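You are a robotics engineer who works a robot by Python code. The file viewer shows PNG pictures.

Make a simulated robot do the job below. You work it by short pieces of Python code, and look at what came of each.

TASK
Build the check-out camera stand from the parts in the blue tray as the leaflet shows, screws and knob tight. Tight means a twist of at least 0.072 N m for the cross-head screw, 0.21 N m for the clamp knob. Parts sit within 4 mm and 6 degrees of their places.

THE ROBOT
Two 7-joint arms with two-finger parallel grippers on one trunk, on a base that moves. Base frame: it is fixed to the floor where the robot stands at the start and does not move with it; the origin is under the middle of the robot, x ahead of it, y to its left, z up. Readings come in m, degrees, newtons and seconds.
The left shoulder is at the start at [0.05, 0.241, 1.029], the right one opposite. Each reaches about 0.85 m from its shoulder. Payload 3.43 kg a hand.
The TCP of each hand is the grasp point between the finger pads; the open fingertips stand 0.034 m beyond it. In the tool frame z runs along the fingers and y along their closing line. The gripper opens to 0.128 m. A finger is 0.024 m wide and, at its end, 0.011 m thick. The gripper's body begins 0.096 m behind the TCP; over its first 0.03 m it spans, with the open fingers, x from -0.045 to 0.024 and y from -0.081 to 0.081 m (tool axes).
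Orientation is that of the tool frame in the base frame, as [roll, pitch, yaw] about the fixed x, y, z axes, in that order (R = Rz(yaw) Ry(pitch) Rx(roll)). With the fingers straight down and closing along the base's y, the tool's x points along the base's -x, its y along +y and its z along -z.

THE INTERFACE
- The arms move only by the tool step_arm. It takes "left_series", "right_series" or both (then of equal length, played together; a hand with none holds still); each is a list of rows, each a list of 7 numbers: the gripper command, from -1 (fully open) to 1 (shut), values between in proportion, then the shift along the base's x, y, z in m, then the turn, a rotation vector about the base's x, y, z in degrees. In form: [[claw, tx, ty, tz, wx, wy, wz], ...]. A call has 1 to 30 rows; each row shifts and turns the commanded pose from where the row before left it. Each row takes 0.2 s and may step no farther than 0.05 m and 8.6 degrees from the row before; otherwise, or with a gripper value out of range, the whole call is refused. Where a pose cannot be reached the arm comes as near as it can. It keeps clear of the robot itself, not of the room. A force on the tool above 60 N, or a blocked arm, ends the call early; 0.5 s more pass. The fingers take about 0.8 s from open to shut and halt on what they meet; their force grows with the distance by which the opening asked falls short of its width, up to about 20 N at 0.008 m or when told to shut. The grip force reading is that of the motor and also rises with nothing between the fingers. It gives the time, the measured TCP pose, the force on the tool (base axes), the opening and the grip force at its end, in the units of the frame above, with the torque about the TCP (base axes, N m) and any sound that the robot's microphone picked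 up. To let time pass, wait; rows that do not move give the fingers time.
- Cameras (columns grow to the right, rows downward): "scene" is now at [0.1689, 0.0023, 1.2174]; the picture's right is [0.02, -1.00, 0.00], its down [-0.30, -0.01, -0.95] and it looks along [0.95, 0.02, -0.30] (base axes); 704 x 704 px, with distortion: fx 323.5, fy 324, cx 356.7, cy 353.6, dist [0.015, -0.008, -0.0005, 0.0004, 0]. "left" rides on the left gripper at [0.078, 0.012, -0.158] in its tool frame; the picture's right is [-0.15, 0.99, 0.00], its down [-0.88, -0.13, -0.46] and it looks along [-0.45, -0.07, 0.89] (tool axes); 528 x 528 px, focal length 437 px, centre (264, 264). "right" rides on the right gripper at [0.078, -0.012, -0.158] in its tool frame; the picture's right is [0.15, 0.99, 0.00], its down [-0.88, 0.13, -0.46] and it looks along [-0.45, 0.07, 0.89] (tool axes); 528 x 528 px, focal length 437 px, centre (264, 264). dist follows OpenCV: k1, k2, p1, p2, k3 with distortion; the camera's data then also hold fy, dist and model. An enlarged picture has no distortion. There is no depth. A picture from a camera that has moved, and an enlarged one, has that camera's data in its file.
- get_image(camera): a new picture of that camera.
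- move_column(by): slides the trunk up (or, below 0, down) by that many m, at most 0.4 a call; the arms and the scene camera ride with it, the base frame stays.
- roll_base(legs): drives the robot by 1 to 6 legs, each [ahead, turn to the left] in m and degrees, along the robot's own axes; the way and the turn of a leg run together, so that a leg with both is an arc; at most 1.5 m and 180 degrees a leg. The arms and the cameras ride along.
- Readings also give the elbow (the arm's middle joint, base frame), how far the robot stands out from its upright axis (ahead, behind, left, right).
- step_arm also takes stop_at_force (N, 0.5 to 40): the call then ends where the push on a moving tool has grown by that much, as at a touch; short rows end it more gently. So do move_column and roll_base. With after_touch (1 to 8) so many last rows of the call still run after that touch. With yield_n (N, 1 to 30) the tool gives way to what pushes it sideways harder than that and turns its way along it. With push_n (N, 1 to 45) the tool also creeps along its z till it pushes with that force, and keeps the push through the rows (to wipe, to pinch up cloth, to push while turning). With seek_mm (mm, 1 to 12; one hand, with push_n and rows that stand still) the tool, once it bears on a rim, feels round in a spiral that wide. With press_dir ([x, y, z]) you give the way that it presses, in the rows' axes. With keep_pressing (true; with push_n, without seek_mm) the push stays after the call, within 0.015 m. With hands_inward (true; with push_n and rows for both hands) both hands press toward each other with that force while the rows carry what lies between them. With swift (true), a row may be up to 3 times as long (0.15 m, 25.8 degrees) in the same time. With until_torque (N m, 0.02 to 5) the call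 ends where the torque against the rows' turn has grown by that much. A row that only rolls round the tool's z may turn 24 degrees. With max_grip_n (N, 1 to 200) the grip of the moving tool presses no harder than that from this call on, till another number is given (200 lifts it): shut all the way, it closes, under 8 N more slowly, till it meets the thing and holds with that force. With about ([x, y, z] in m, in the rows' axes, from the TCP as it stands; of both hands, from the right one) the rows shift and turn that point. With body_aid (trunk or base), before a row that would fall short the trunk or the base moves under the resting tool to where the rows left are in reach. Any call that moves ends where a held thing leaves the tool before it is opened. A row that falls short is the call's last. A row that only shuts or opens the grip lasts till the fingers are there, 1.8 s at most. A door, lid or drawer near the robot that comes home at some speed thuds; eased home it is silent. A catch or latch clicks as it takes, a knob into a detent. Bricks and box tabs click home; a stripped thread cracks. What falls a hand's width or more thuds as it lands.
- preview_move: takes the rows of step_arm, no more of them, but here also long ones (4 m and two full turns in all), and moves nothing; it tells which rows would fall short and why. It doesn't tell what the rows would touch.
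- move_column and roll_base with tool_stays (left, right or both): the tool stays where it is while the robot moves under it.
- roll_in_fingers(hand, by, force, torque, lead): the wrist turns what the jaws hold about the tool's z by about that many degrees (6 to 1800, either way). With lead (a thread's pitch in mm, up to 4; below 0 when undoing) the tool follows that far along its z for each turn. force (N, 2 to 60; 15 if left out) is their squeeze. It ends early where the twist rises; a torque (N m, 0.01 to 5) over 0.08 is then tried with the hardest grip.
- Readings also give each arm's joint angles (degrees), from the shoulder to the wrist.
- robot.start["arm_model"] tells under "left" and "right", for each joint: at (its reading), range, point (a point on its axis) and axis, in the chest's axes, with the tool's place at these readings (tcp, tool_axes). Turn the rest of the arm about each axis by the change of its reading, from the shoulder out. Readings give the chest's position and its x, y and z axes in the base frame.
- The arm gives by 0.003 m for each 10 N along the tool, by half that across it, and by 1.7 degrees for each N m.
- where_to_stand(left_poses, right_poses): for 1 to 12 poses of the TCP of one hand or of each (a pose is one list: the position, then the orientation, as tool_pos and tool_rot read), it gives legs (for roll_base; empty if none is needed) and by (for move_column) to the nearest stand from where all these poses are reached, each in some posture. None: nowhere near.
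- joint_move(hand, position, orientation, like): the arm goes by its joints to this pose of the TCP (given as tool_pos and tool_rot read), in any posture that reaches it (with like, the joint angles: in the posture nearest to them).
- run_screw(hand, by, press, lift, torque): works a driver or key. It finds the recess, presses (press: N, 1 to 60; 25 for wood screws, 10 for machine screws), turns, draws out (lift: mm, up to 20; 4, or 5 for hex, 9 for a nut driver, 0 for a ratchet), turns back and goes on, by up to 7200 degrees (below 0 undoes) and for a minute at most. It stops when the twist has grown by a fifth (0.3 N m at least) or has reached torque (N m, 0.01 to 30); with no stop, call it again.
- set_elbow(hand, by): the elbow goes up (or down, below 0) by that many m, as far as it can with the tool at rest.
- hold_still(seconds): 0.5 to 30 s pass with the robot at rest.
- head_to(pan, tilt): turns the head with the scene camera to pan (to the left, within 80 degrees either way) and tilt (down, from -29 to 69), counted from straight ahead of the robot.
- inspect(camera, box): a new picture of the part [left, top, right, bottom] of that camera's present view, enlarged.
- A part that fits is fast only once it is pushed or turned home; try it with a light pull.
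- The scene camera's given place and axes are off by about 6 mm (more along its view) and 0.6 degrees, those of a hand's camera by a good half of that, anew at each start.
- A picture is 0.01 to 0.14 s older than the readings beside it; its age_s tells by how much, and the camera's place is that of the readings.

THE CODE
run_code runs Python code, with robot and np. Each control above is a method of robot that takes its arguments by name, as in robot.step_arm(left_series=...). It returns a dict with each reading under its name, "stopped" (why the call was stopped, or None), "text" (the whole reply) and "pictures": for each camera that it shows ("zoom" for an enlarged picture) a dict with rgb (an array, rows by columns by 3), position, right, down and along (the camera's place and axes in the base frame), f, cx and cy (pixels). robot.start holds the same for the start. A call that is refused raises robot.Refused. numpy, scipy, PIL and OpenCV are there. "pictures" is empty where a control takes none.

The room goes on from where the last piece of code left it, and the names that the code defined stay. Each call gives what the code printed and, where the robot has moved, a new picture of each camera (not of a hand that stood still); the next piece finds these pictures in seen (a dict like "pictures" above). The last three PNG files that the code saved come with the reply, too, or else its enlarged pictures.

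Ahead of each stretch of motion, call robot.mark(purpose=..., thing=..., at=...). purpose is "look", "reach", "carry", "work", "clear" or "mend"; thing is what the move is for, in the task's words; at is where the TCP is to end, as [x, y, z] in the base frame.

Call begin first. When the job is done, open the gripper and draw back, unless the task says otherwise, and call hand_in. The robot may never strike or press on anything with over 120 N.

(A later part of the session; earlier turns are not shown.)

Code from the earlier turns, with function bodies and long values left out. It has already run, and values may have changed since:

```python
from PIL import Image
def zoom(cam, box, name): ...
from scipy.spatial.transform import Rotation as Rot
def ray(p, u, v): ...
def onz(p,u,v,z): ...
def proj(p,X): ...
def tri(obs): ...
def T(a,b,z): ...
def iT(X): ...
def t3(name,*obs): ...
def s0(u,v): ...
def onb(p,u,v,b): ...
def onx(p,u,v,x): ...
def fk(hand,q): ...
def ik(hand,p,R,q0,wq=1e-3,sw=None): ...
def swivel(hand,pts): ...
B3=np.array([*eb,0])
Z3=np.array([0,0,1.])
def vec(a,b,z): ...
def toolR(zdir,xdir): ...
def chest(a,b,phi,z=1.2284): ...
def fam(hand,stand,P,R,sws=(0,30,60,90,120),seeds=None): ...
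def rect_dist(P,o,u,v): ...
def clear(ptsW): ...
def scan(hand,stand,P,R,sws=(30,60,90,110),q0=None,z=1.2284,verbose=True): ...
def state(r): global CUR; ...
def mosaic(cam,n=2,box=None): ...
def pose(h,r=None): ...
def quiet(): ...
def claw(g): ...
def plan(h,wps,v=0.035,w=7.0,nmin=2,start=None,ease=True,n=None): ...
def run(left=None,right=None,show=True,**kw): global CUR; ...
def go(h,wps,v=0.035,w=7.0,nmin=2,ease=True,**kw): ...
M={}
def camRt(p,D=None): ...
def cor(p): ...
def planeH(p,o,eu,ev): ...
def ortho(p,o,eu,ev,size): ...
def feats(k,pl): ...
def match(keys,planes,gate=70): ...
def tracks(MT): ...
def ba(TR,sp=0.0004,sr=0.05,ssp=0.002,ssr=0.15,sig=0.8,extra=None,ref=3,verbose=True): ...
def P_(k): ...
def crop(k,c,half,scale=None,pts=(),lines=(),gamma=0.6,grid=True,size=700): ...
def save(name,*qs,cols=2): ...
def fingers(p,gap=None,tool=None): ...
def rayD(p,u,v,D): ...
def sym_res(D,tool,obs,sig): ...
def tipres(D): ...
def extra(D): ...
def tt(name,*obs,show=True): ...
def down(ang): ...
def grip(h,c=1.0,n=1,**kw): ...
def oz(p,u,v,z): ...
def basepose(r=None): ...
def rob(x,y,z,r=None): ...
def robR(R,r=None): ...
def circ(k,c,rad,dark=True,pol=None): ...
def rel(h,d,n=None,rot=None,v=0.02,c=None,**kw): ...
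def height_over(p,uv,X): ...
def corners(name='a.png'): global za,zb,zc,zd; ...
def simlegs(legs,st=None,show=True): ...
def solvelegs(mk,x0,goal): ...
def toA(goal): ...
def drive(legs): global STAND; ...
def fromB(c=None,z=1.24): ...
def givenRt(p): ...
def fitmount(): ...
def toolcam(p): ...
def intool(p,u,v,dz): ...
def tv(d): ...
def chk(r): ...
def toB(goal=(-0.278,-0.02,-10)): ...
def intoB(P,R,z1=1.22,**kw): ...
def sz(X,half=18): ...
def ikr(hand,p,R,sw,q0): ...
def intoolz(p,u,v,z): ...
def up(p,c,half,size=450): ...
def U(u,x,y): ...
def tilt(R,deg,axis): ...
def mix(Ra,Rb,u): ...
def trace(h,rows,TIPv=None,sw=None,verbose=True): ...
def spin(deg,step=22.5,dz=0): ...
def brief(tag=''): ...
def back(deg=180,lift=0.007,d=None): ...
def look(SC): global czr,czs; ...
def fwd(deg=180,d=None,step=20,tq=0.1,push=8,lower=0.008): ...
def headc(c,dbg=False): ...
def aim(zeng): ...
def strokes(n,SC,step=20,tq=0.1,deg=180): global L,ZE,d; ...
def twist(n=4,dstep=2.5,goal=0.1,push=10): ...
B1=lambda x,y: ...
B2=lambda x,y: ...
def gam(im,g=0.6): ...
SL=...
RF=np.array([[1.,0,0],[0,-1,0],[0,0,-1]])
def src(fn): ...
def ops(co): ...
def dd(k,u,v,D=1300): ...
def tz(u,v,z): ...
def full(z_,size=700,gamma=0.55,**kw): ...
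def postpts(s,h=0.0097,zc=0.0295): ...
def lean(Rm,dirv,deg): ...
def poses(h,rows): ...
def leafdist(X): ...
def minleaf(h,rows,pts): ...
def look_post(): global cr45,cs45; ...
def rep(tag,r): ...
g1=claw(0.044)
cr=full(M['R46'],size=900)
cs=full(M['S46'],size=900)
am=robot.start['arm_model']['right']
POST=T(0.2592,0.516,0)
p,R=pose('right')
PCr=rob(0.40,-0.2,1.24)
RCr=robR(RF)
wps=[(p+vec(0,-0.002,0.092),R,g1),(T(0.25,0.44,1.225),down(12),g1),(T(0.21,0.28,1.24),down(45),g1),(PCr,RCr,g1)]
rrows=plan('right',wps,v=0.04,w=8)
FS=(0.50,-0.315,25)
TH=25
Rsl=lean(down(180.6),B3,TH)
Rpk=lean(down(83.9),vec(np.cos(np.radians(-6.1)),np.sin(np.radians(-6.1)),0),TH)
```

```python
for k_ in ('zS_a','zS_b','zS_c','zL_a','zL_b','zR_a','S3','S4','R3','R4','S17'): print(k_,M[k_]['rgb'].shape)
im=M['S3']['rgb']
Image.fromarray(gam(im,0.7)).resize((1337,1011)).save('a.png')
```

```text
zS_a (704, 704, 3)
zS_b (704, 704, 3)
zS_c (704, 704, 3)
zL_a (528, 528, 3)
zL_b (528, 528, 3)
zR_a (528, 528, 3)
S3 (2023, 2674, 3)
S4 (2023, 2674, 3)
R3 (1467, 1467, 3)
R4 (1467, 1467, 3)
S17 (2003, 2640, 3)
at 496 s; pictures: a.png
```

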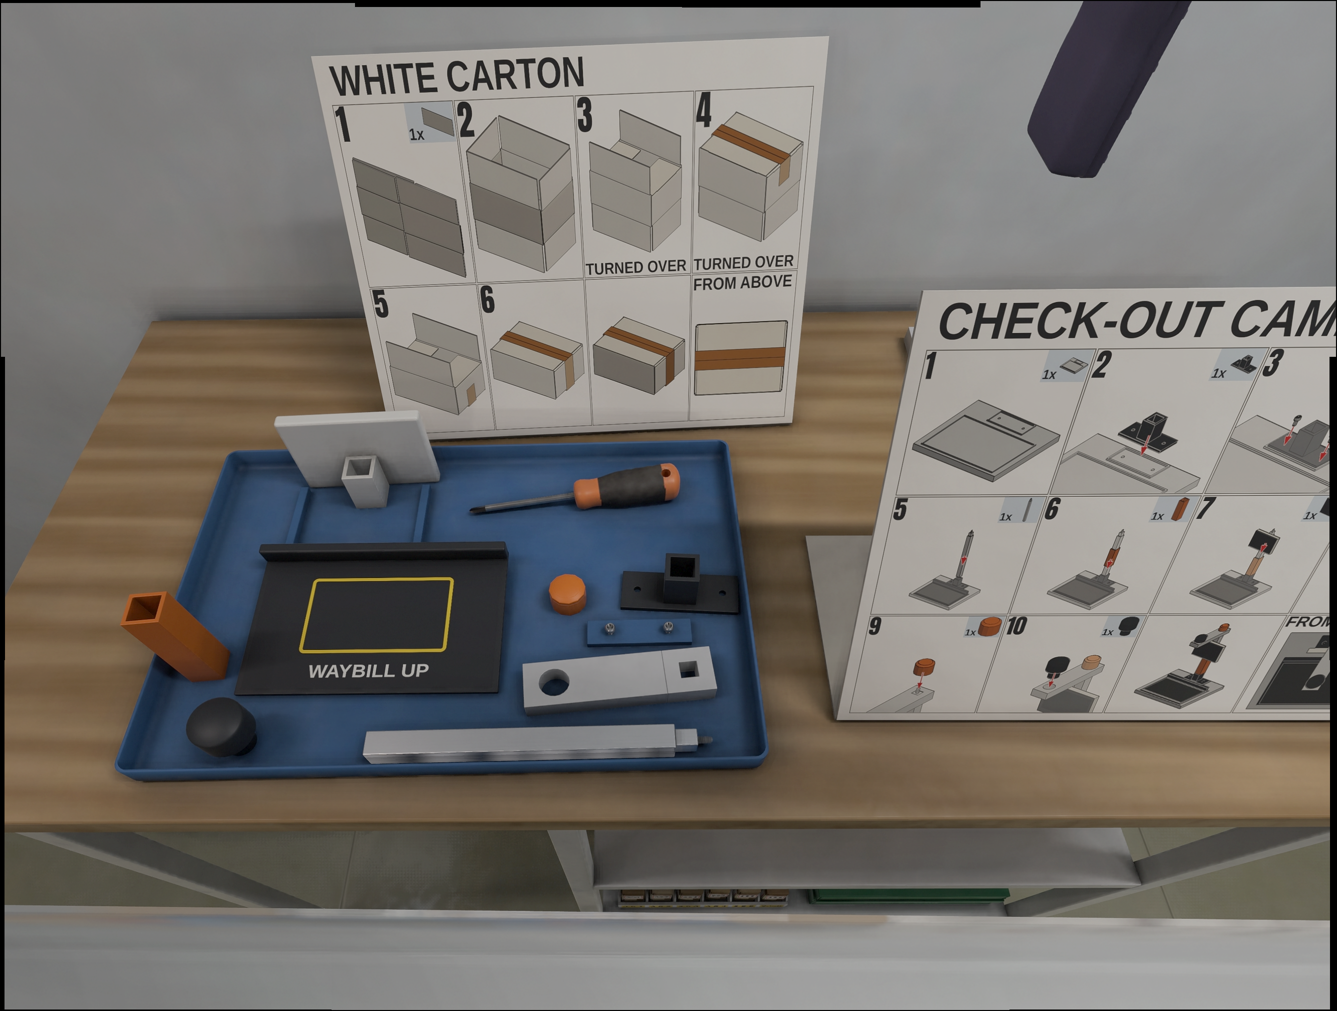

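```python
legs=toA(FS)
robot.mark(purpose='reach',thing='sleeve',at=list(T(1.048,0.105,0.95)))
r=drive(legs)
print([ (k_,r[k_]) for k_ in r if 'cut' in k_ or 'heard' in k_])
```

```text
[[-0.1, 70.0], [0.6634, -80.0], [0.2073, 0.0], [0.18, -25.0]]
  -> -0.35 0.039 -80.0 min dist 0.304
  -> 0.118 -0.354 -0.0 min dist 0.304
  -> 0.326 -0.354 -0.0 min dist 0.304
  -> 0.5 -0.315 25.0 min dist 0.301
t 505.5 stop None | base [ 0.487 -0.322] phi 23.9 out [0.503, 0.28, 0.588, 0.499] cz 1.2323
 left: tcp [ 0.9749 -0.3821  1.2229] rot [-179.8  -45.3  -66.9] gap 0.0454 gf 0.1 F [ 0.3  0.2 -0.1] q [ 122.   71. -102.   96.  -38.   85.  -59.] elb [ 0.84 -0.74  1.3 ]
 right: tcp [0.7739 0.0255 1.2411] rot [-179.9    0.    23. ] gap 0.0435 gf 0.0 F [ 0.3 -0.1 -0.4] q [ 141.   40. -112.   98.  -51.   98.   53.] elb [0.51 0.16 1.42]
 >> stops so far: 1
 >> cut short: leg 2
[('cut short', 'leg 2')]
at 505 s; pictures: scene, right, left
```

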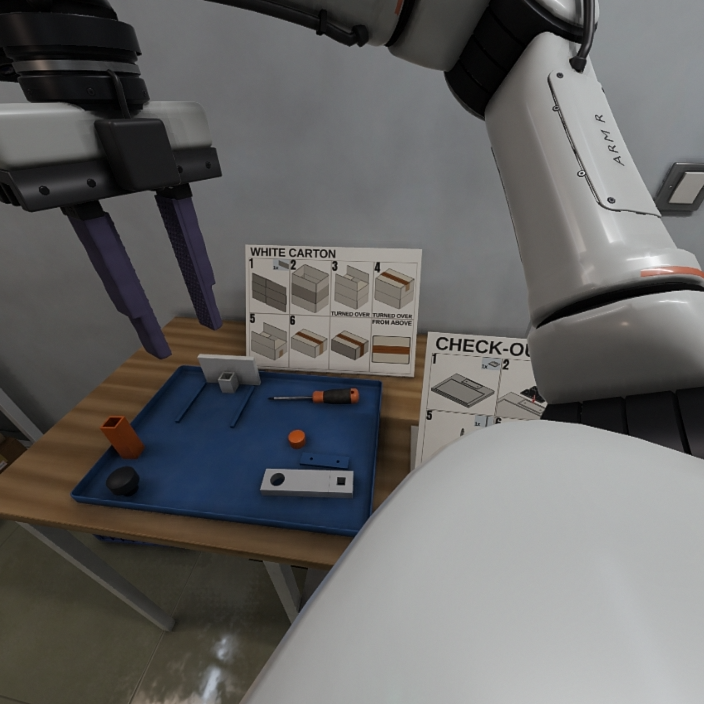

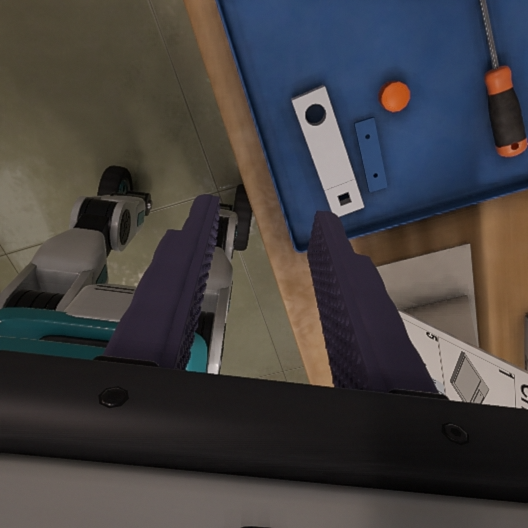

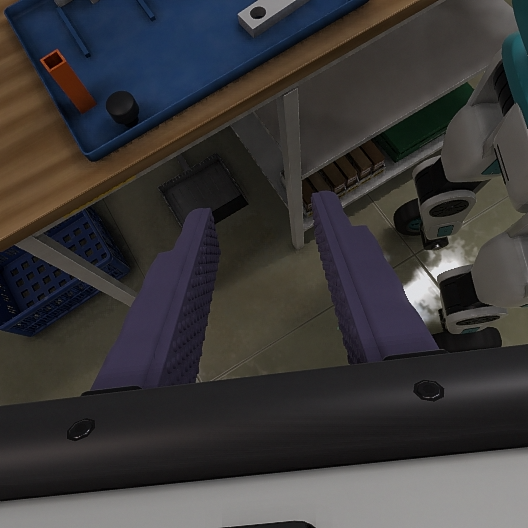

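```python
M['S48']=mosaic('scene',2,[75,390,195,510]); M['L48']=mosaic('left',2,[25,30,155,160])
cs=full(M['S48'],size=950,pts=SL); cl=full(M['L48'],size=950,pts=SL)
save('a.png',cs,cl,cols=2)
```

```text
at 505 s; pictures: a.png
```

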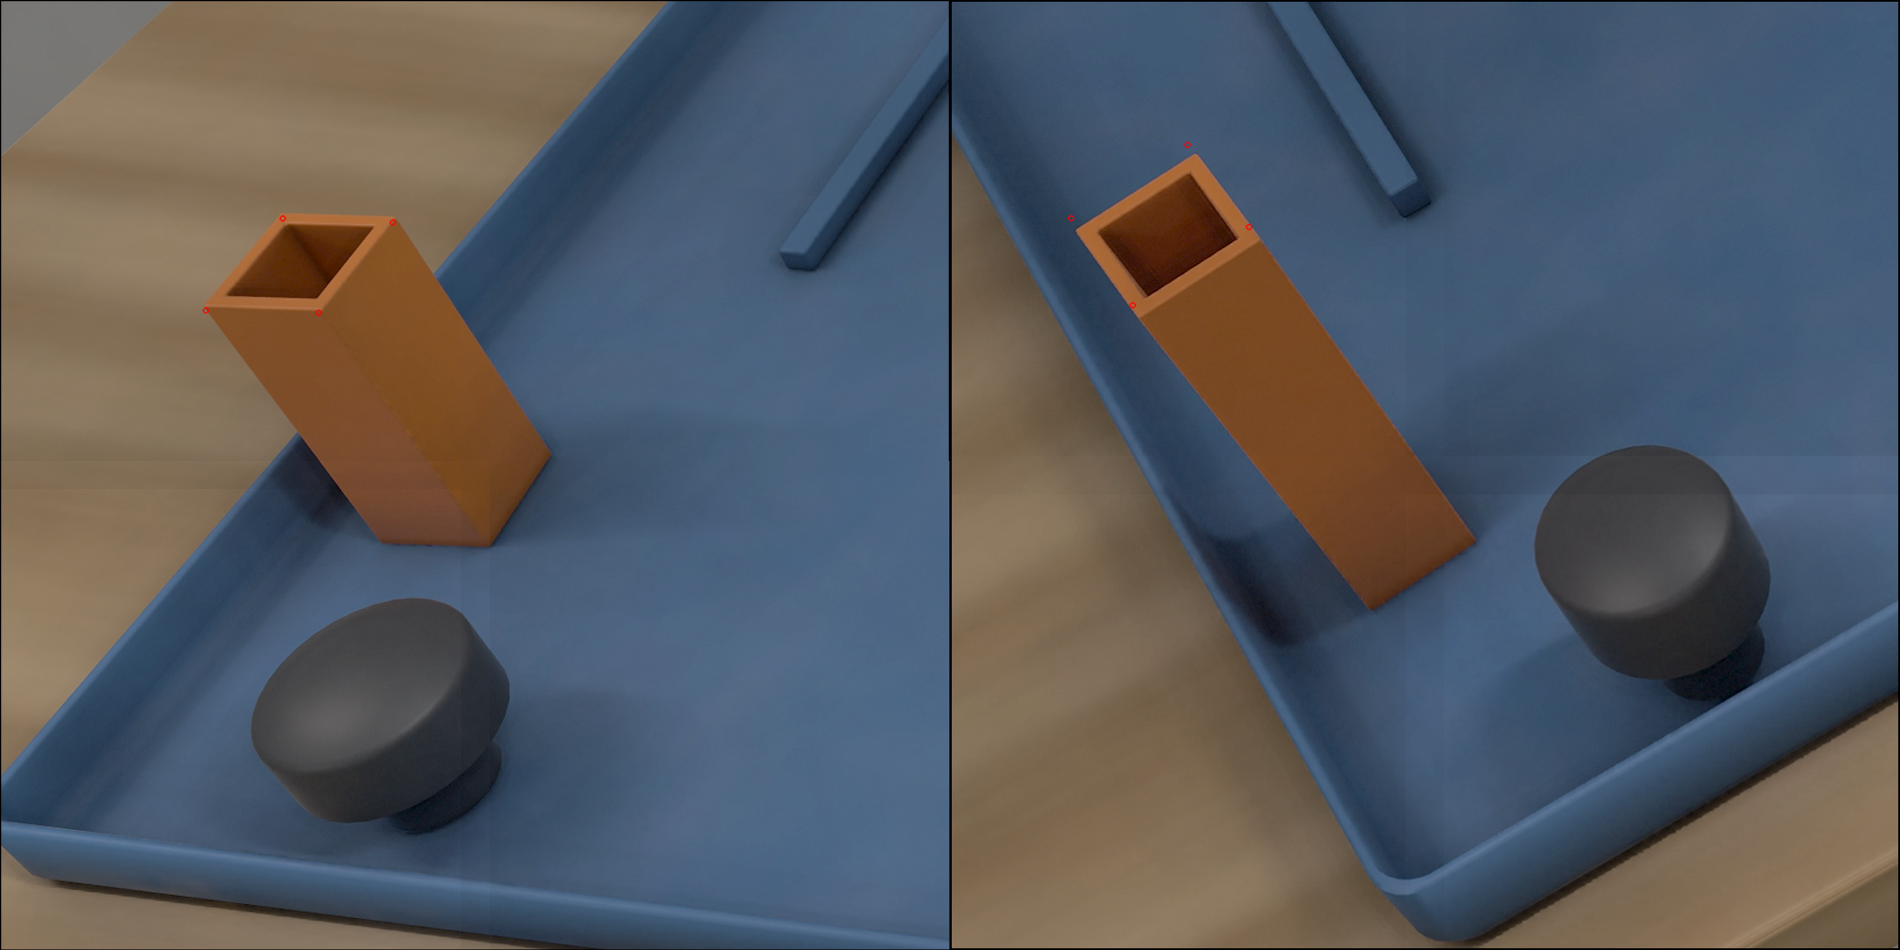

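```python
sd=vec(np.cos(np.radians(-6.1)),np.sin(np.radians(-6.1)),0)
Rpk=lean(down(83.9),sd,TH)
SLtop=T(1.0565,0.1037,0.9433)
Ppk=SLtop-Z3*0.012-Rpk[:,2]*0.02
Ppa=Ppk-Rpk[:,2]*0.045
p,R=pose('right')
wps=[(T(0.93,0.085,1.12),mix(R,Rpk,0.7),g1),(Ppa-Rpk[:,2]*0.04,Rpk,g1),(Ppa,Rpk,g1)]
rows=plan('right',wps,v=0.04,w=8); print(len(rows)); trace('right',rows)
pv=robot.preview_move(right_series=rows)['text']; print(pv[:300])
assert 'every row is in reach' in pv
robot.mark(purpose='reach',thing='sleeve',at=list(Ppk))
r=run(right=rows)
M['R49']=mosaic('right',2,[180,110,350,280]); cr=full(M['R49'],size=950,pts=SL)
M['L49']=mosaic('left',2,[0,0,200,200]); cl=full(M['L49'],size=950)
save('a.png',cr,cl,cols=2)
```

```text
12
2 [0.84 0.05 1.19] [ 133.   40. -114.   96.  -62.   86.   41.] err 0 0 elb [0.53 0.16 1.4 ] clr [0.204 0.43  0.383] tip 
5 [0.92 0.08 1.13] [ 122.   38. -115.   89.  -71.   71.   26.] err 0 0 elb [0.57 0.17 1.36] clr [0.181 0.403 0.377] tip 
8 [0.99 0.1  1.05] [ 109.   34. -114.   77.  -76.   58.   12.] err 0 0 elb [0.61 0.17 1.31] clr [0.154 0.38  0.381] tip 
11 [1.03 0.11 0.99] [  99.   28. -113.   67.  -77.   52.    6.] err 0 0 elb [0.64 0.15 1.27] clr [0.143 0.372 0.395] tip 
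every row is in reach
t 508.8 stop None | base [ 0.488 -0.322] phi 24.0 out [0.706, 0.28, 0.588, 0.443] cz 1.2323
 left: tcp [ 0.975  -0.3823  1.2231] rot [-179.8  -45.3  -67. ] gap 0.0454 gf 0.1 F [0.5 0.7 0.2] q [ 122.   70. -102.   96.  -38.   85.  -59.] elb [ 0.85 -0.74  1.29]
 right: tcp [1.0308 0.1061 0.9919] rot [179.7 -25.2  53.3] gap 0.0435 gf 0.0 F [1.8 0.6 0.7] q [ 100.   28. -114.   66.  -77.   51.    6.] elb [0.64 0.15 1.27]
 >> right joints allow a turn about the tool's z of: [180.0, -170.0]
 >> stops so far: 1
at 509 s; pictures: scene, right, a.png
```

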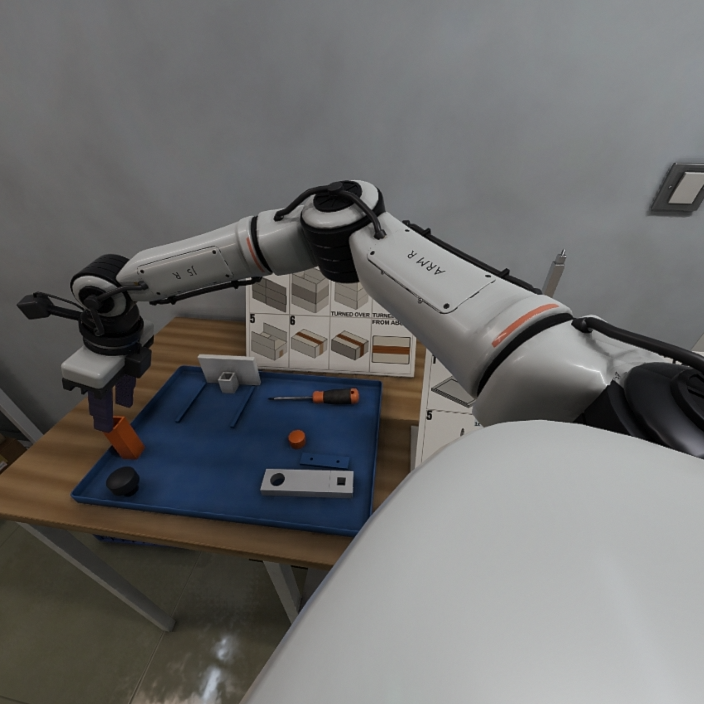

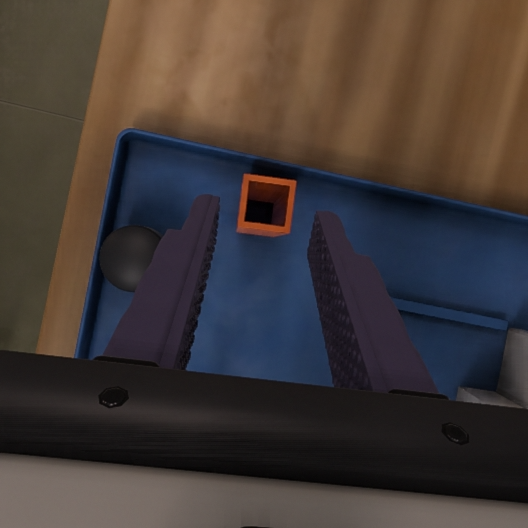

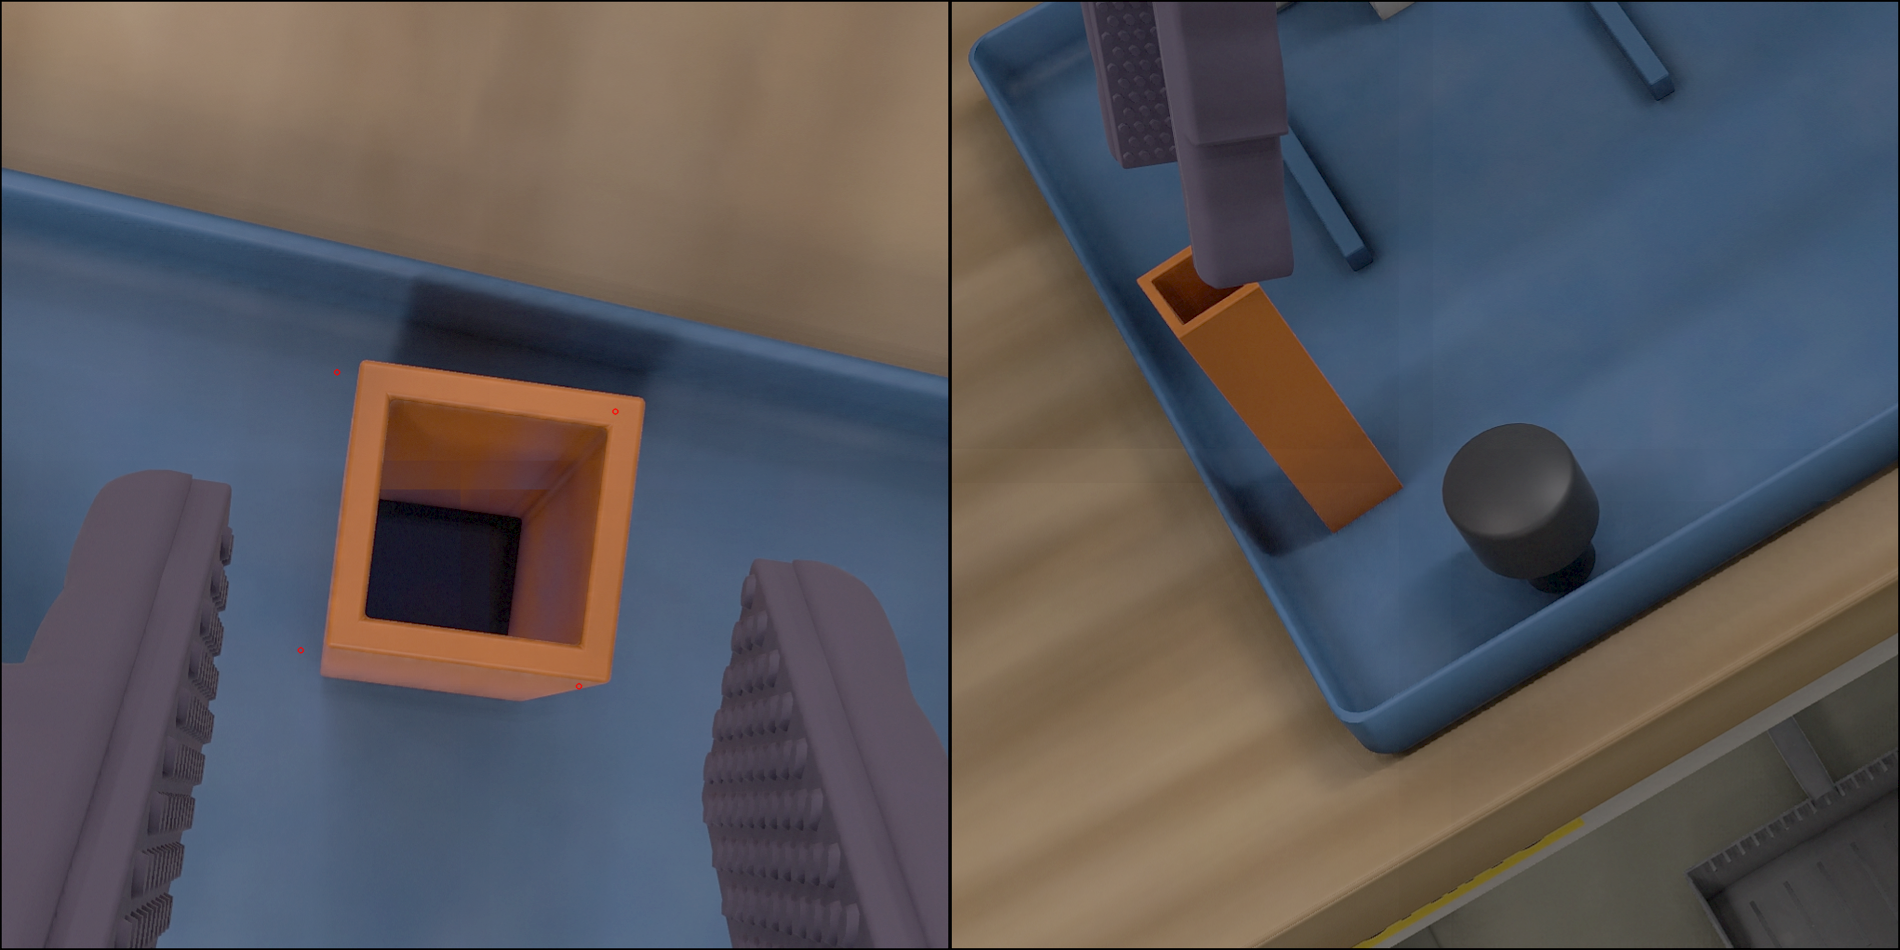

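```python
p,R=pose('right')
co=[intool(cr,u,v,0.9433-p[2]) for u,v in ((361,358),(647,398),(612,683),(326,646))]
print(np.round([tv(x) for x in co],4)); cen=np.mean(co,0); print('centre tool',np.round(R.T@cen,4),'world',iT(p+cen))
print('sides',[round(np.linalg.norm(co[i]-co[i-1]),4) for i in range(4)],'dirs',[round(np.degrees(np.arctan2(*tv(co[i]-co[i-1])[1::-1])),2) for i in range(4)])
print('tool y',tv(R[:,1]),np.degrees(np.arctan2(*tv(R[:,1])[1::-1])))
M['S49']=mosaic('scene',2,[0,260,200,460])
campos=p+R@np.array([0.078,-0.012,-0.158]); axd=R@np.array([-0.45,0.07,0.89])
pts=[campos+axd*t for t in (0,0.01,0.02,0.03,0.04)]+[p+R@np.array([0.024,s,-0.096]) for s in (-0.081,0,0.081)]
save('a.png',full(M['S49'],size=1100,pts=pts),cols=1)
```

```text
[[ 0.0387 -0.0171 -0.0486]
 [ 0.0418  0.01   -0.0486]
 [ 0.0148  0.0133 -0.0486]
 [ 0.0117 -0.0139 -0.0486]]
centre tool [0.0036 0.0007 0.0554] world [1.0575 0.1042 0.9433]
sides [np.float64(0.0272), np.float64(0.0273), np.float64(0.0272), np.float64(0.0274)] dirs [np.float64(-6.73), np.float64(83.45), np.float64(173.1), np.float64(-96.61)]
tool y [0.1075 0.9942 0.0047] 83.82773474315813
at 509 s; pictures: a.png
```

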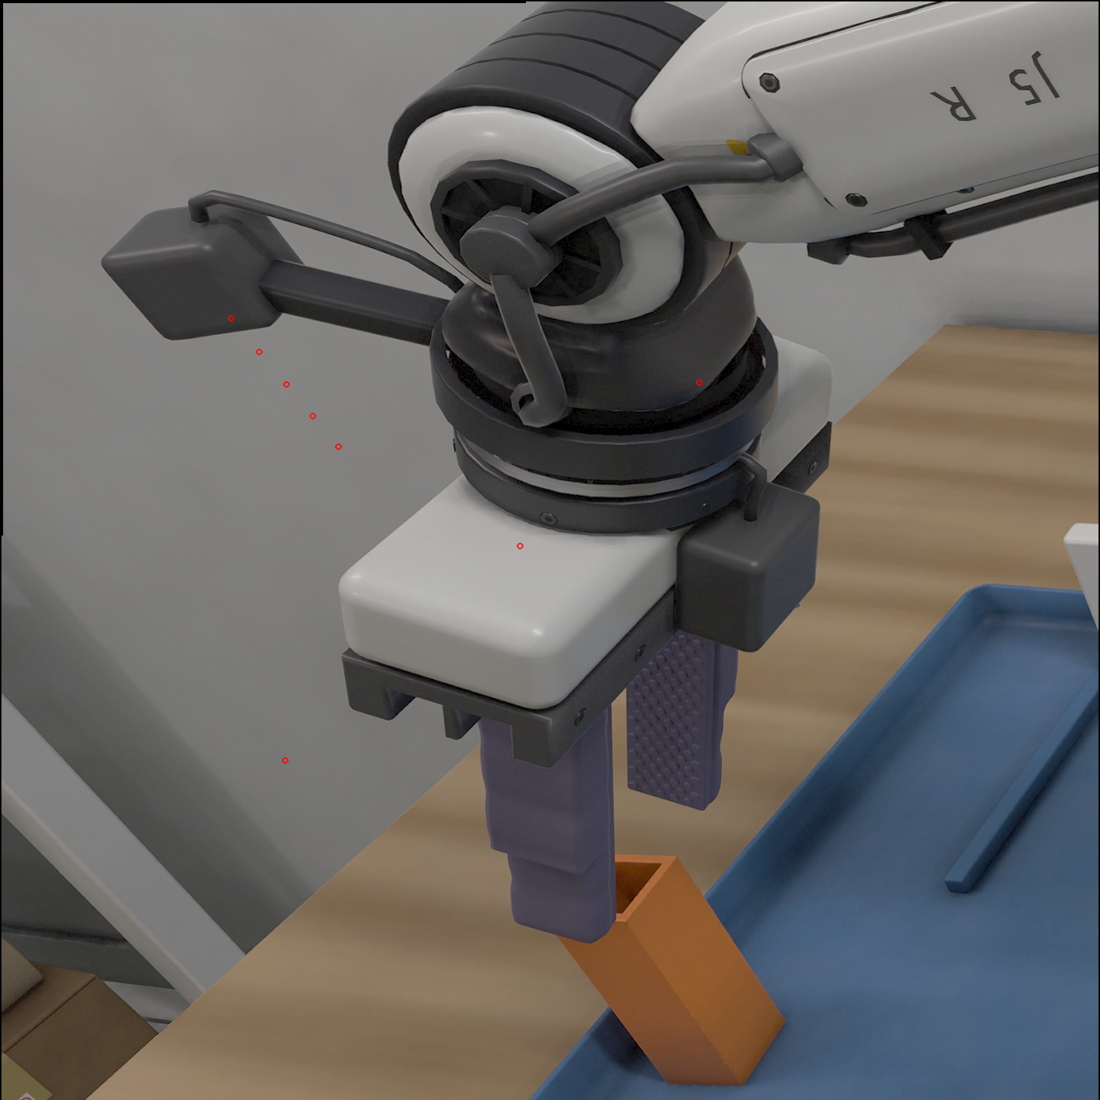

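```python
d=R@np.array([-0.0015,0.0007,0.0463])
r=rel('right',d,n=4,rot=[0,0,0.5],c=claw(0.038),show=False)
print(r['right_wrist_force'])
z_=robot.get_image(camera='right')['pictures']['right']; Image.fromarray(gam(z_['rgb'][130:330,160:370])).resize((840,800),Image.LANCZOS).save('pre.png')
if np.linalg.norm(r['right_wrist_force'])<2.5:
    r=grip('right',1.0)
M['R50']=mosaic('right',2,[180,140,350,310]); cr=full(M['R50'],size=950)
M['L50']=mosaic('left',2,[0,0,200,200]); cl=full(M['L50'],size=950)
save('a.png',cr,cl,cols=2)
```

```text
[-0.6, -0.6, -0.7]
t 511.4 stop None | base [ 0.488 -0.322] phi 24.0 out [0.718, 0.28, 0.588, 0.42] cz 1.2323
 left: tcp [ 0.9751 -0.3822  1.2231] rot [-179.8  -45.3  -67. ] gap 0.0454 gf 0.1 F [-0.5 -0.2  0. ] q [ 122.   71. -102.   96.  -38.   85.  -59.] elb [ 0.85 -0.74  1.29]
 right: tcp [1.049  0.1051 0.9514] rot [179.8 -25.   53.9] gap 0.0268 gf 20.3 F [ 0.1  0.6 -1. ] q [  94.   24. -113.   58.  -76.   49.    1.] elb [0.66 0.14 1.25]
 >> left_mean force: [0.16, -0.21, 0.09]
 >> right_mean force: [0.08, -0.03, 0.16]
 >> right joints allow a turn about the tool's z of: [180.0, -170.0]
 >> stops so far: 1
at 511 s; pictures: scene, right, pre.png, a.png
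```

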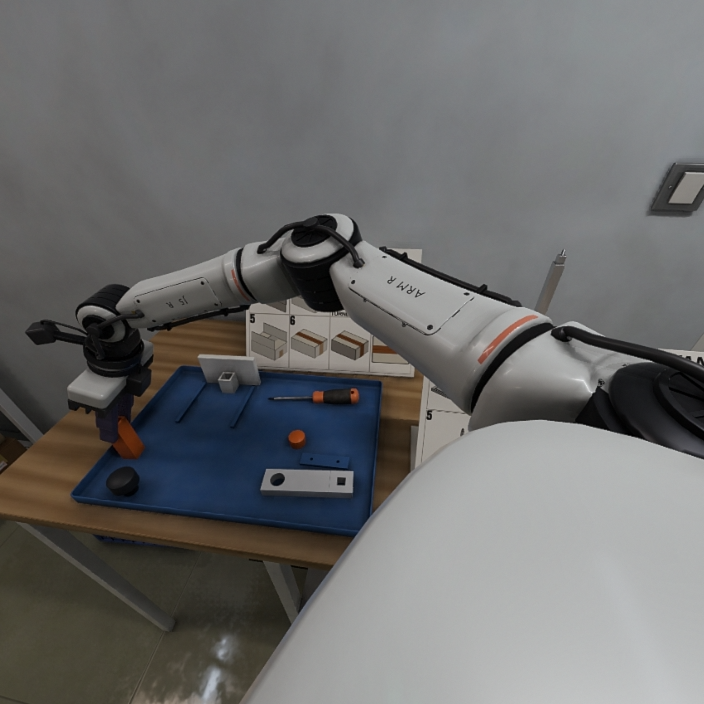

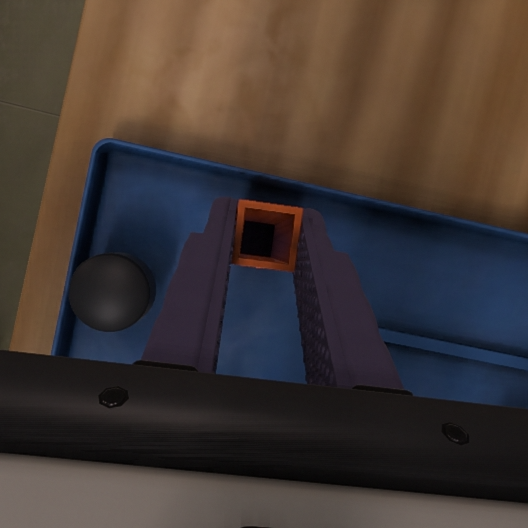

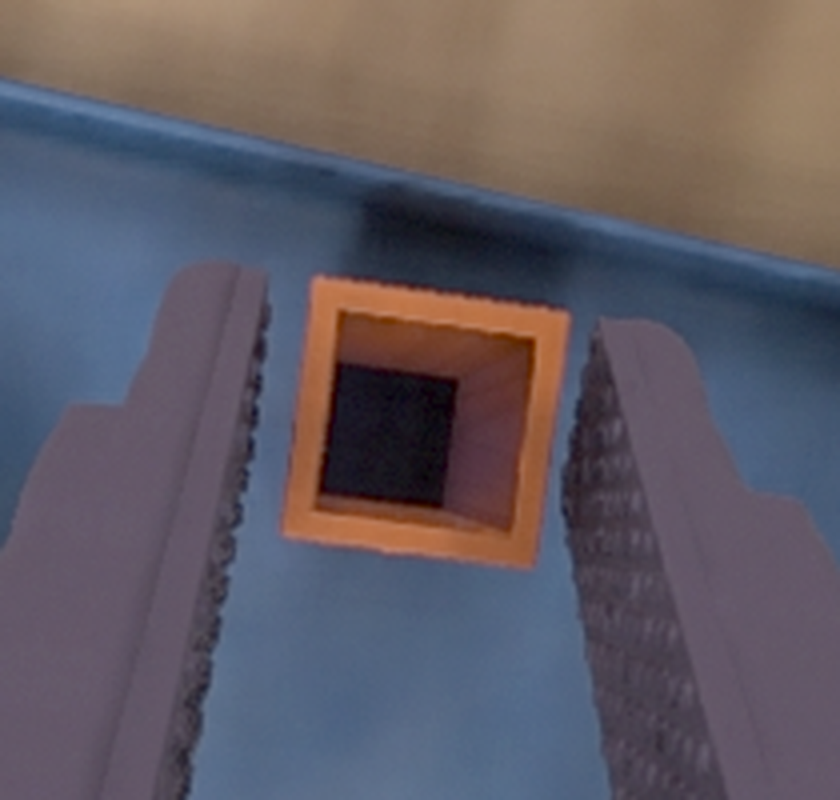

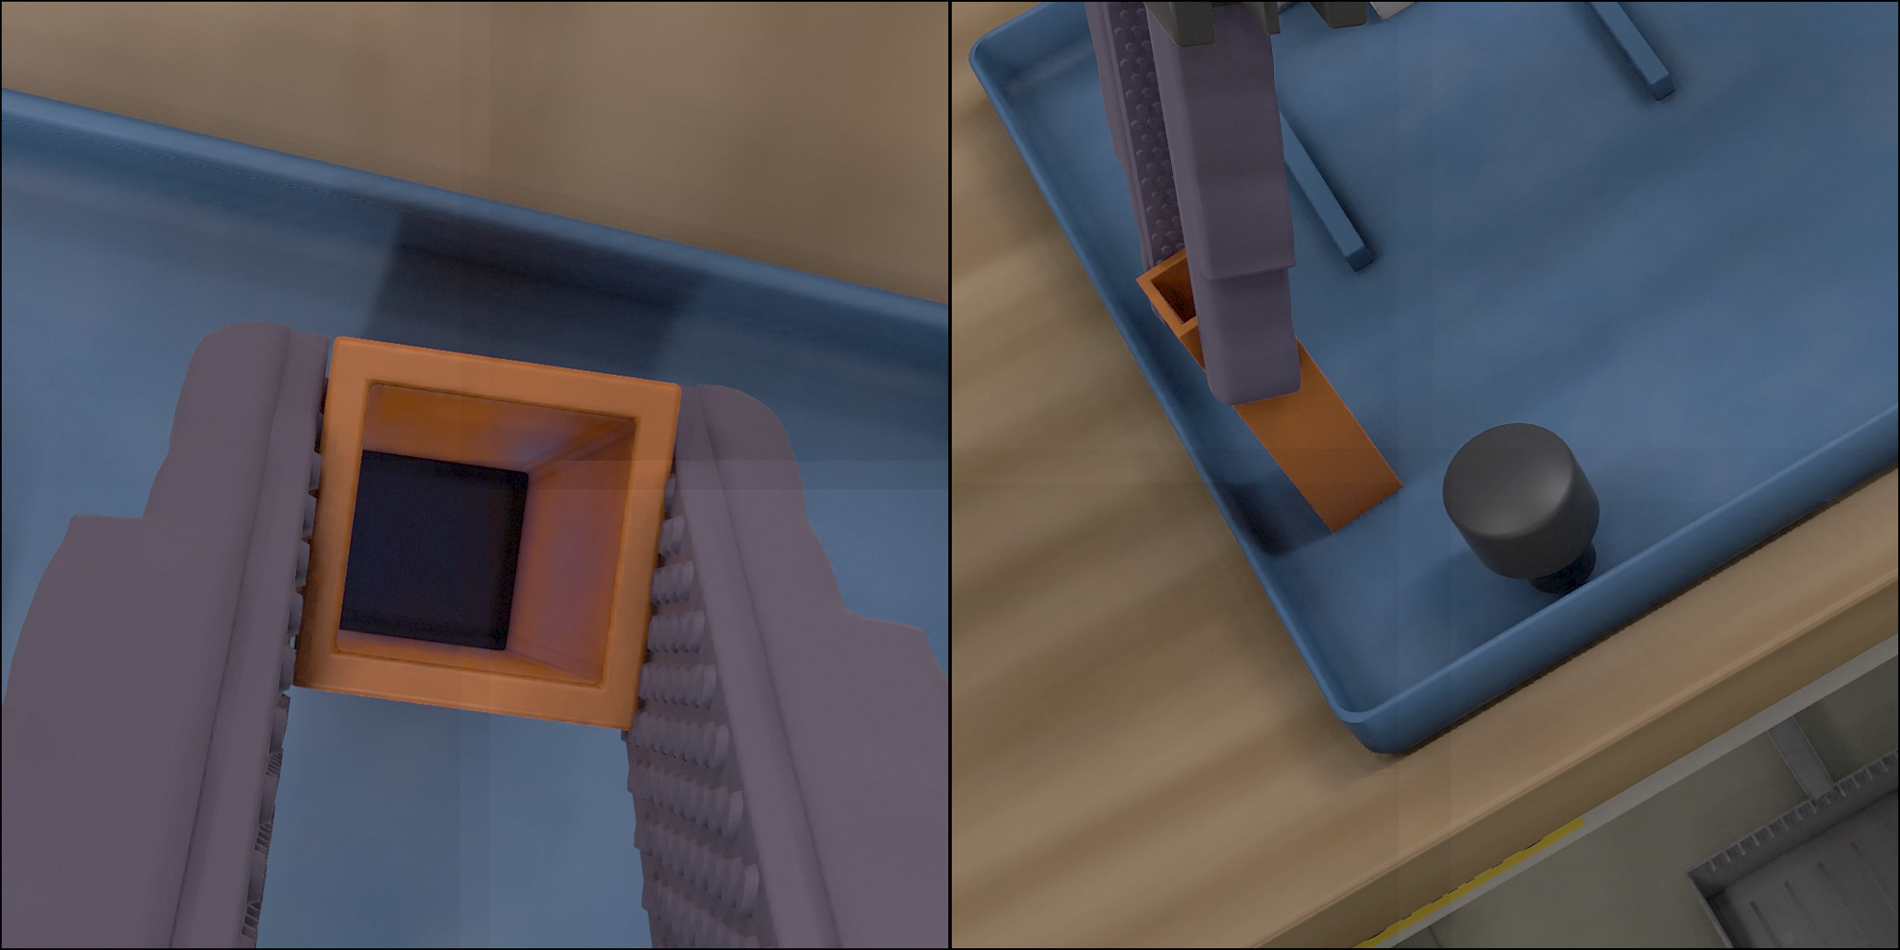

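```python
pg,Rg=pose('right'); CR50=cr
ti=[intool(cr,u,v,0.9433-pg[2]) for u,v in ((369,379),(637,417),(603,686),(335,651))]
bi=[intool(cr,u,v,0.854-pg[2]) for u,v in ((528,472),(506,650))]
print(np.round([tv(x) for x in ti],4),np.round([tv(x) for x in bi],4))
print('bore',[round(np.linalg.norm(ti[i]-ti[i-1]),4) for i in range(4)],[round(np.degrees(np.arctan2(*tv(ti[i]-ti[i-1])[1::-1])),2) for i in range(4)],round(np.linalg.norm(bi[0]-bi[1]),4))
topc=np.mean(ti,0); botc=topc+vec(0,0,-0.0893)
SLT=Rg.T@topc; SLB=Rg.T@botc; print(SLT,SLB)
ysl=np.degrees(np.arctan2(*tv((ti[1]-ti[2])+(ti[0]-ti[3]))[1::-1])); print('yaw',ysl)
def rotphi(deg): return Rot.from_rotvec([0,0,-np.radians(deg)]).as_matrix()
Rst=rotphi(90.6-ysl)@Rg
Pst=lambda zb: POST+vec(0,0,zb)-Rst@SLB
print(iT(Pst(1.152)),iT(Pst(0.9074)))
wps=[(pg+vec(-0.003,0,0.05),Rg,1.0),(T(0.96,0.14,1.13),rotphi(12)@Rg,1.0),(T(0.74,0.27,1.25),rotphi(42)@Rg,1.0),(T(0.47,0.42,1.275),rotphi(75)@Rg,1.0),(Pst(1.17)+vec(0.03,-0.01,0),Rst,1.0),(Pst(1.152),Rst,1.0)]
rows=plan('right',wps,v=0.04,w=8); print(len(rows),minleaf('right',rows,[SLB,SLT])); trace('right',rows,SLB)
pv=robot.preview_move(right_series=rows[:30])['text']; print(pv[:300])
```

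```text
[[ 0.0185 -0.0128 -0.0081]
 [ 0.0209  0.0081 -0.0081]
 [-0.      0.0108 -0.0081]
 [-0.0025 -0.0102 -0.0081]] [[ 0.0206  0.0078 -0.0974]
 [ 0.0001  0.0105 -0.0974]]
bore [np.float64(0.0212), np.float64(0.021), np.float64(0.0211), np.float64(0.0211)] [np.float64(-7.14), np.float64(83.32), np.float64(172.7), np.float64(-96.83)] 0.0207
[0.005  0.     0.0113] [-0.0327 -0.0002  0.0922]
yaw -7.222101032182308
[0.2594 0.5067 1.2494] [0.2594 0.5067 1.0048]
28 0.16409651298215772
2 [1.02 0.12 1.04] [ 105.   30. -114.   69.  -76.   56.    9.] err 0 0 elb [0.63 0.16 1.3 ] clr [0.155 0.383 0.391] tip [1.03 0.12 0.94]
5 [0.96 0.14 1.13] [ 122.   40. -118.   83.  -74.   63.   20.] err 0 0 elb [0.56 0.18 1.35] clr [0.175 0.395 0.371] tip [0.96 0.14 1.04]
8 [0.86 0.2  1.18] [ 141.   51. -132.   94.  -72.   68.   28.] err 0 0 elb [0.47 0.19 1.38] clr [0.191 0.412 0.361] tip [0.87 0.2  1.08]
11 [0.77 0.25 1.23] [ 163.   58. -147.   97.  -70.   77.   31.] err 0 0 elb [0.39 0.18 1.4 ] clr [0.199 0.432 0.364] tip [0.78 0.26 1.13]
14 [0.68 0.31 1.26] [ 170.   70. -141.   95.  -82.   98.   34.] err 3 4 elb [0.35 0.2  1.34] clr [0.16  0.407 0.324] tip [0.68 0.31 1.16]
17 [0.57 0.36 1.27] [ 170.   82. -129.   90.  -98.  115.   30.] err 9 5 elb [0.33 0.21 1.29] clr [0.109 0.381 0.274] tip [0.58 0.37 1.17]
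20 [0.47 0.42 1.27] [ 31. 134. -31.  83. -62.  77.  18.] err 0 0 elb [0.26 0.09 1.42] clr [0.241 0.42  0.236] tip [0.47 0.43 1.18]
23 [0.36 0.47 1.27] [ 34. 133. -41.  71. -64.  78.  15.] err 0 0 elb [0.25 0.09 1.41] clr [0.238 0.429 0.197] tip [0.36 0.47 1.17]
26 [0.27 0.5  1.26] [ 33. 128. -47.  53. -65.  79.   8.] err 0 0 elb [0.25 0.11 1.39] clr [0.22  0.444 0.159] tip [0.27 0.51 1.16]
27 [0.26 0.51 1.25] [ 34. 127. -48.  51. -64.  78.   6.] err 0 0 elb [0.25 0.12 1.39] clr [0.218 0.444 0.156] tip [0.26 0.52 1.15]
right hand would fall short: row 18, 19, 20, 21, 22, 23, 24, 25, 26, 27, 28 (row 18: joint 1, 6 at its end (1 is at the shoulder); short by 0.008 m and 1.0 degrees; another posture of the arm reaches the last pose; with body_aid the robot looks for a place from which the rows are in reach)
at 511 s; pictures: scene
```

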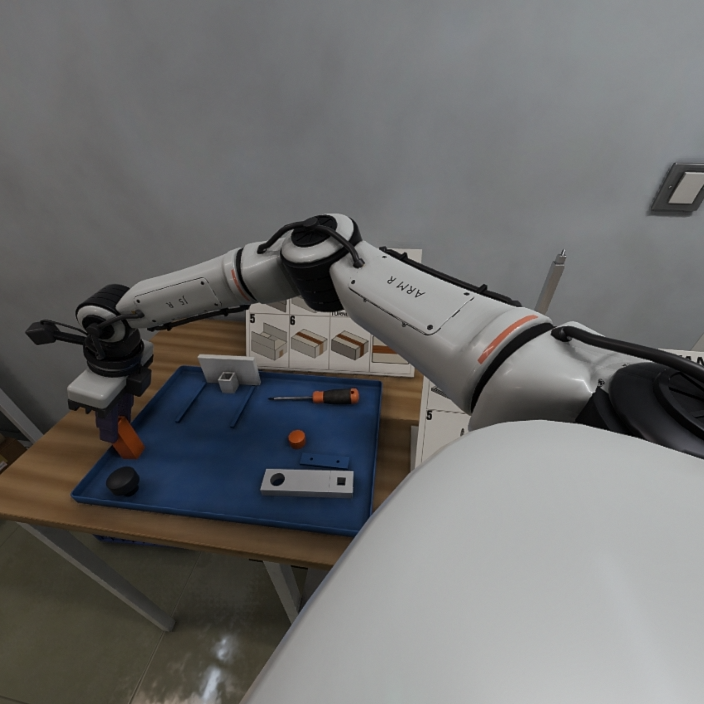

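```python
Rcs=rotphi(50)@Rg; Pcs=rob(0.46,-0.22,1.27)
wps=[(pg+vec(-0.003,0,0.05),Rg,1.0),(T(0.98,0.10,1.10),rotphi(14)@Rg,1.0),(Pcs,Rcs,1.0)]
rows=plan('right',wps,v=0.04,w=8); print(len(rows)); trace('right',rows,SLB)
pv=robot.preview_move(right_series=rows)['text']; print(pv[:300])
assert 'every row is in reach' in pv
ph=basepose()[2]
legs=solvelegs(lambda x:[[-0.18,ph],[-x[0],0],[-x[1],x[2]]],[0.4,0.7,80],(-0.278-0.075,-0.02+0.04,-80))
robot.mark(purpose='carry',thing='sleeve',at=list(Pst(0.9074)))
r=run(right=rows)
```

```text
13
2 [1.02 0.1  1.03] [ 105.   29. -113.   70.  -78.   55.   12.] err 0 0 elb [0.63 0.15 1.3 ] clr [0.157 0.385 0.395] tip [1.03 0.1  0.94]
5 [0.96 0.1  1.12] [ 119.   37. -115.   88.  -81.   64.   36.] err 0 0 elb [0.58 0.17 1.35] clr [0.177 0.4   0.38 ] tip [0.97 0.1  1.02]
8 [0.89 0.08 1.19] [ 132.   40. -114.  100.  -80.   77.   58.] err 0 0 elb [0.53 0.17 1.39] clr [0.202 0.427 0.382] tip [0.9  0.09 1.1 ]
11 [0.83 0.07 1.26] [ 142.   41. -110.  104.  -74.   91.   74.] err 0 0 elb [0.5  0.16 1.42] clr [0.22  0.456 0.392] tip [0.83 0.07 1.16]
12 [0.82 0.07 1.27] [ 143.   41. -109.  104.  -73.   93.   76.] err 0 0 elb [0.5  0.15 1.43] clr [0.222 0.459 0.394] tip [0.83 0.07 1.17]
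every row is in reach
[[-0.18, 24.0], [-0.214, 0.0], [-0.6405, 80.0]]
  -> 0.313 -0.359 -0.0 min dist 0.309
  -> 0.099 -0.359 -0.0 min dist 0.309
  -> -0.353 0.02 -80.0 min dist 0.309
t 514.4 stop None | base [ 0.488 -0.322] phi 24.0 out [0.491, 0.28, 0.588, 0.498] cz 1.2323
 left: tcp [ 0.9751 -0.3822  1.2231] rot [-179.8  -45.3  -67. ] gap 0.0454 gf 0.0 F [ 0.6 -0.2  0.4] q [ 122.   70. -102.   96.  -38.   85.  -59.] elb [ 0.85 -0.74  1.29]
 right: tcp [0.8196 0.0675 1.2702] rot [-179.9  -25.1    3.5] gap 0.0268 gf 20.1 F [-0.1 -0.5  0.3] q [ 148.   40. -115.  104.  -70.   90.   75.] elb [0.49 0.14 1.44]
 >> right joints allow a turn about the tool's z of: [110.0, -250.0]
 >> stops so far: 1
at 514 s; pictures: scene, right
```

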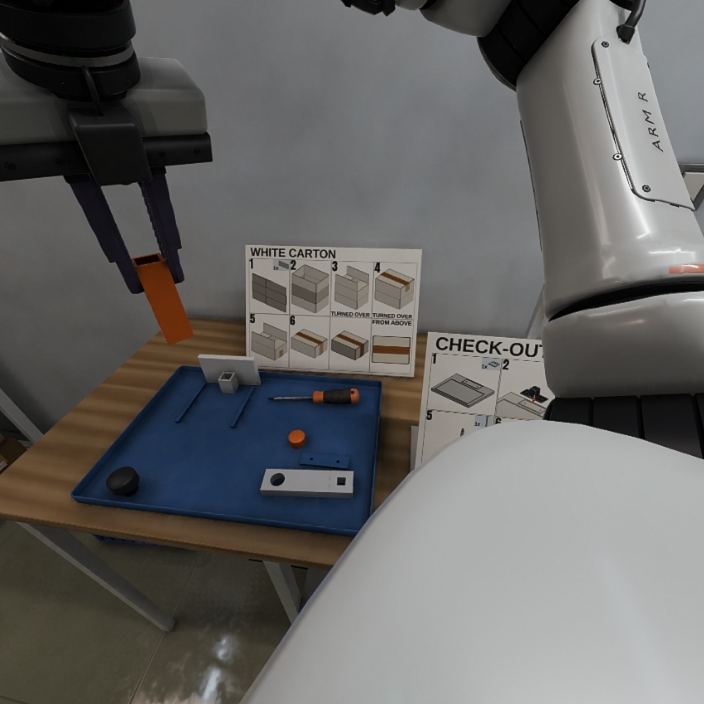

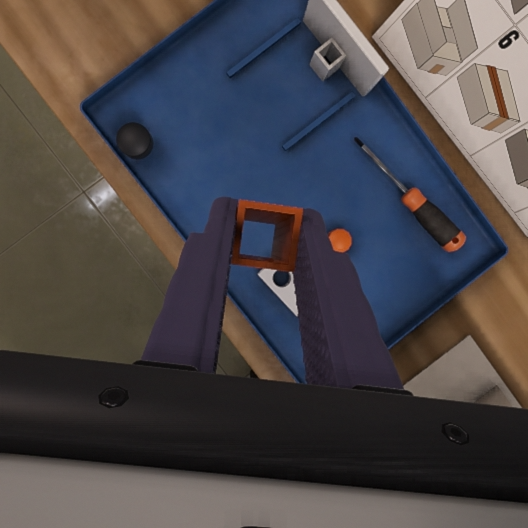

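```python
M['R51']=mosaic('right',2,[270,0,420,150]); M['S51']=mosaic('scene',2,[180,330,380,530])
robot.mark(purpose='carry',thing='sleeve',at=list(Pst(0.9074)))
toB()
```

```text
[[-0.18, 24.0], [-0.2142, 0.0], [-0.6405, 80.0]]
  -> 0.313 -0.359 -0.0 min dist 0.309
  -> 0.099 -0.359 -0.0 min dist 0.309
  -> -0.353 0.02 -80.0 min dist 0.309
t 521.1 stop None | base [-0.335  0.024] phi -81.6 out [0.491, 0.28, 0.588, 0.498] cz 1.2313
 left: tcp [-0.5216 -0.4306  1.2225] rot [-179.7  -45.2   38.5] gap 0.0454 gf 0.1 F [-0.2 -0.1 -0.4] q [ 122.   71. -101.   96.  -38.   85.  -59.] elb [-0.83 -0.21  1.29]
 right: tcp [-0.0465 -0.3995  1.2699] rot [-179.8  -25.   109.2] gap 0.0268 gf 20.1 F [-0.2 -0.1 -1.1] q [ 148.   40. -115.  104.  -70.   90.   75.] elb [ 0.12 -0.1   1.44]
 >> stops so far: 1
 >> cut short: leg 3
[[-0.0165, 0.0], [0.0906, -71.6]]
  -> -0.337 0.041 -81.6 min dist 0.353
  -> -0.278 -0.02 -10.0 min dist 0.296
t 525.1 stop None | base [-0.276 -0.02 ] phi -9.5 out [0.491, 0.28, 0.588, 0.498] cz 1.2322
 left: tcp [ 0.0972 -0.3392  1.2224] rot [-179.7  -45.2  -33.4] gap 0.0454 gf 0.0 F [ 0.6 -1.   0.6] q [ 122.   71. -101.   96.  -38.   85.  -59.] elb [-0.21 -0.57  1.29]
 right: tcp [0.2133 0.1217 1.2679] rot [180. -25.  37.] gap 0.0268 gf 20.1 F [-0.4 -0.2 -0.2] q [ 148.   40. -115.  104.  -70.   90.   75.] elb [-0.02  0.37  1.44]
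 >> stops so far: 1
at 525 s; pictures: scene, right, left, 934_zoom.png, 935_zoom.png, 936_zoom.png
```

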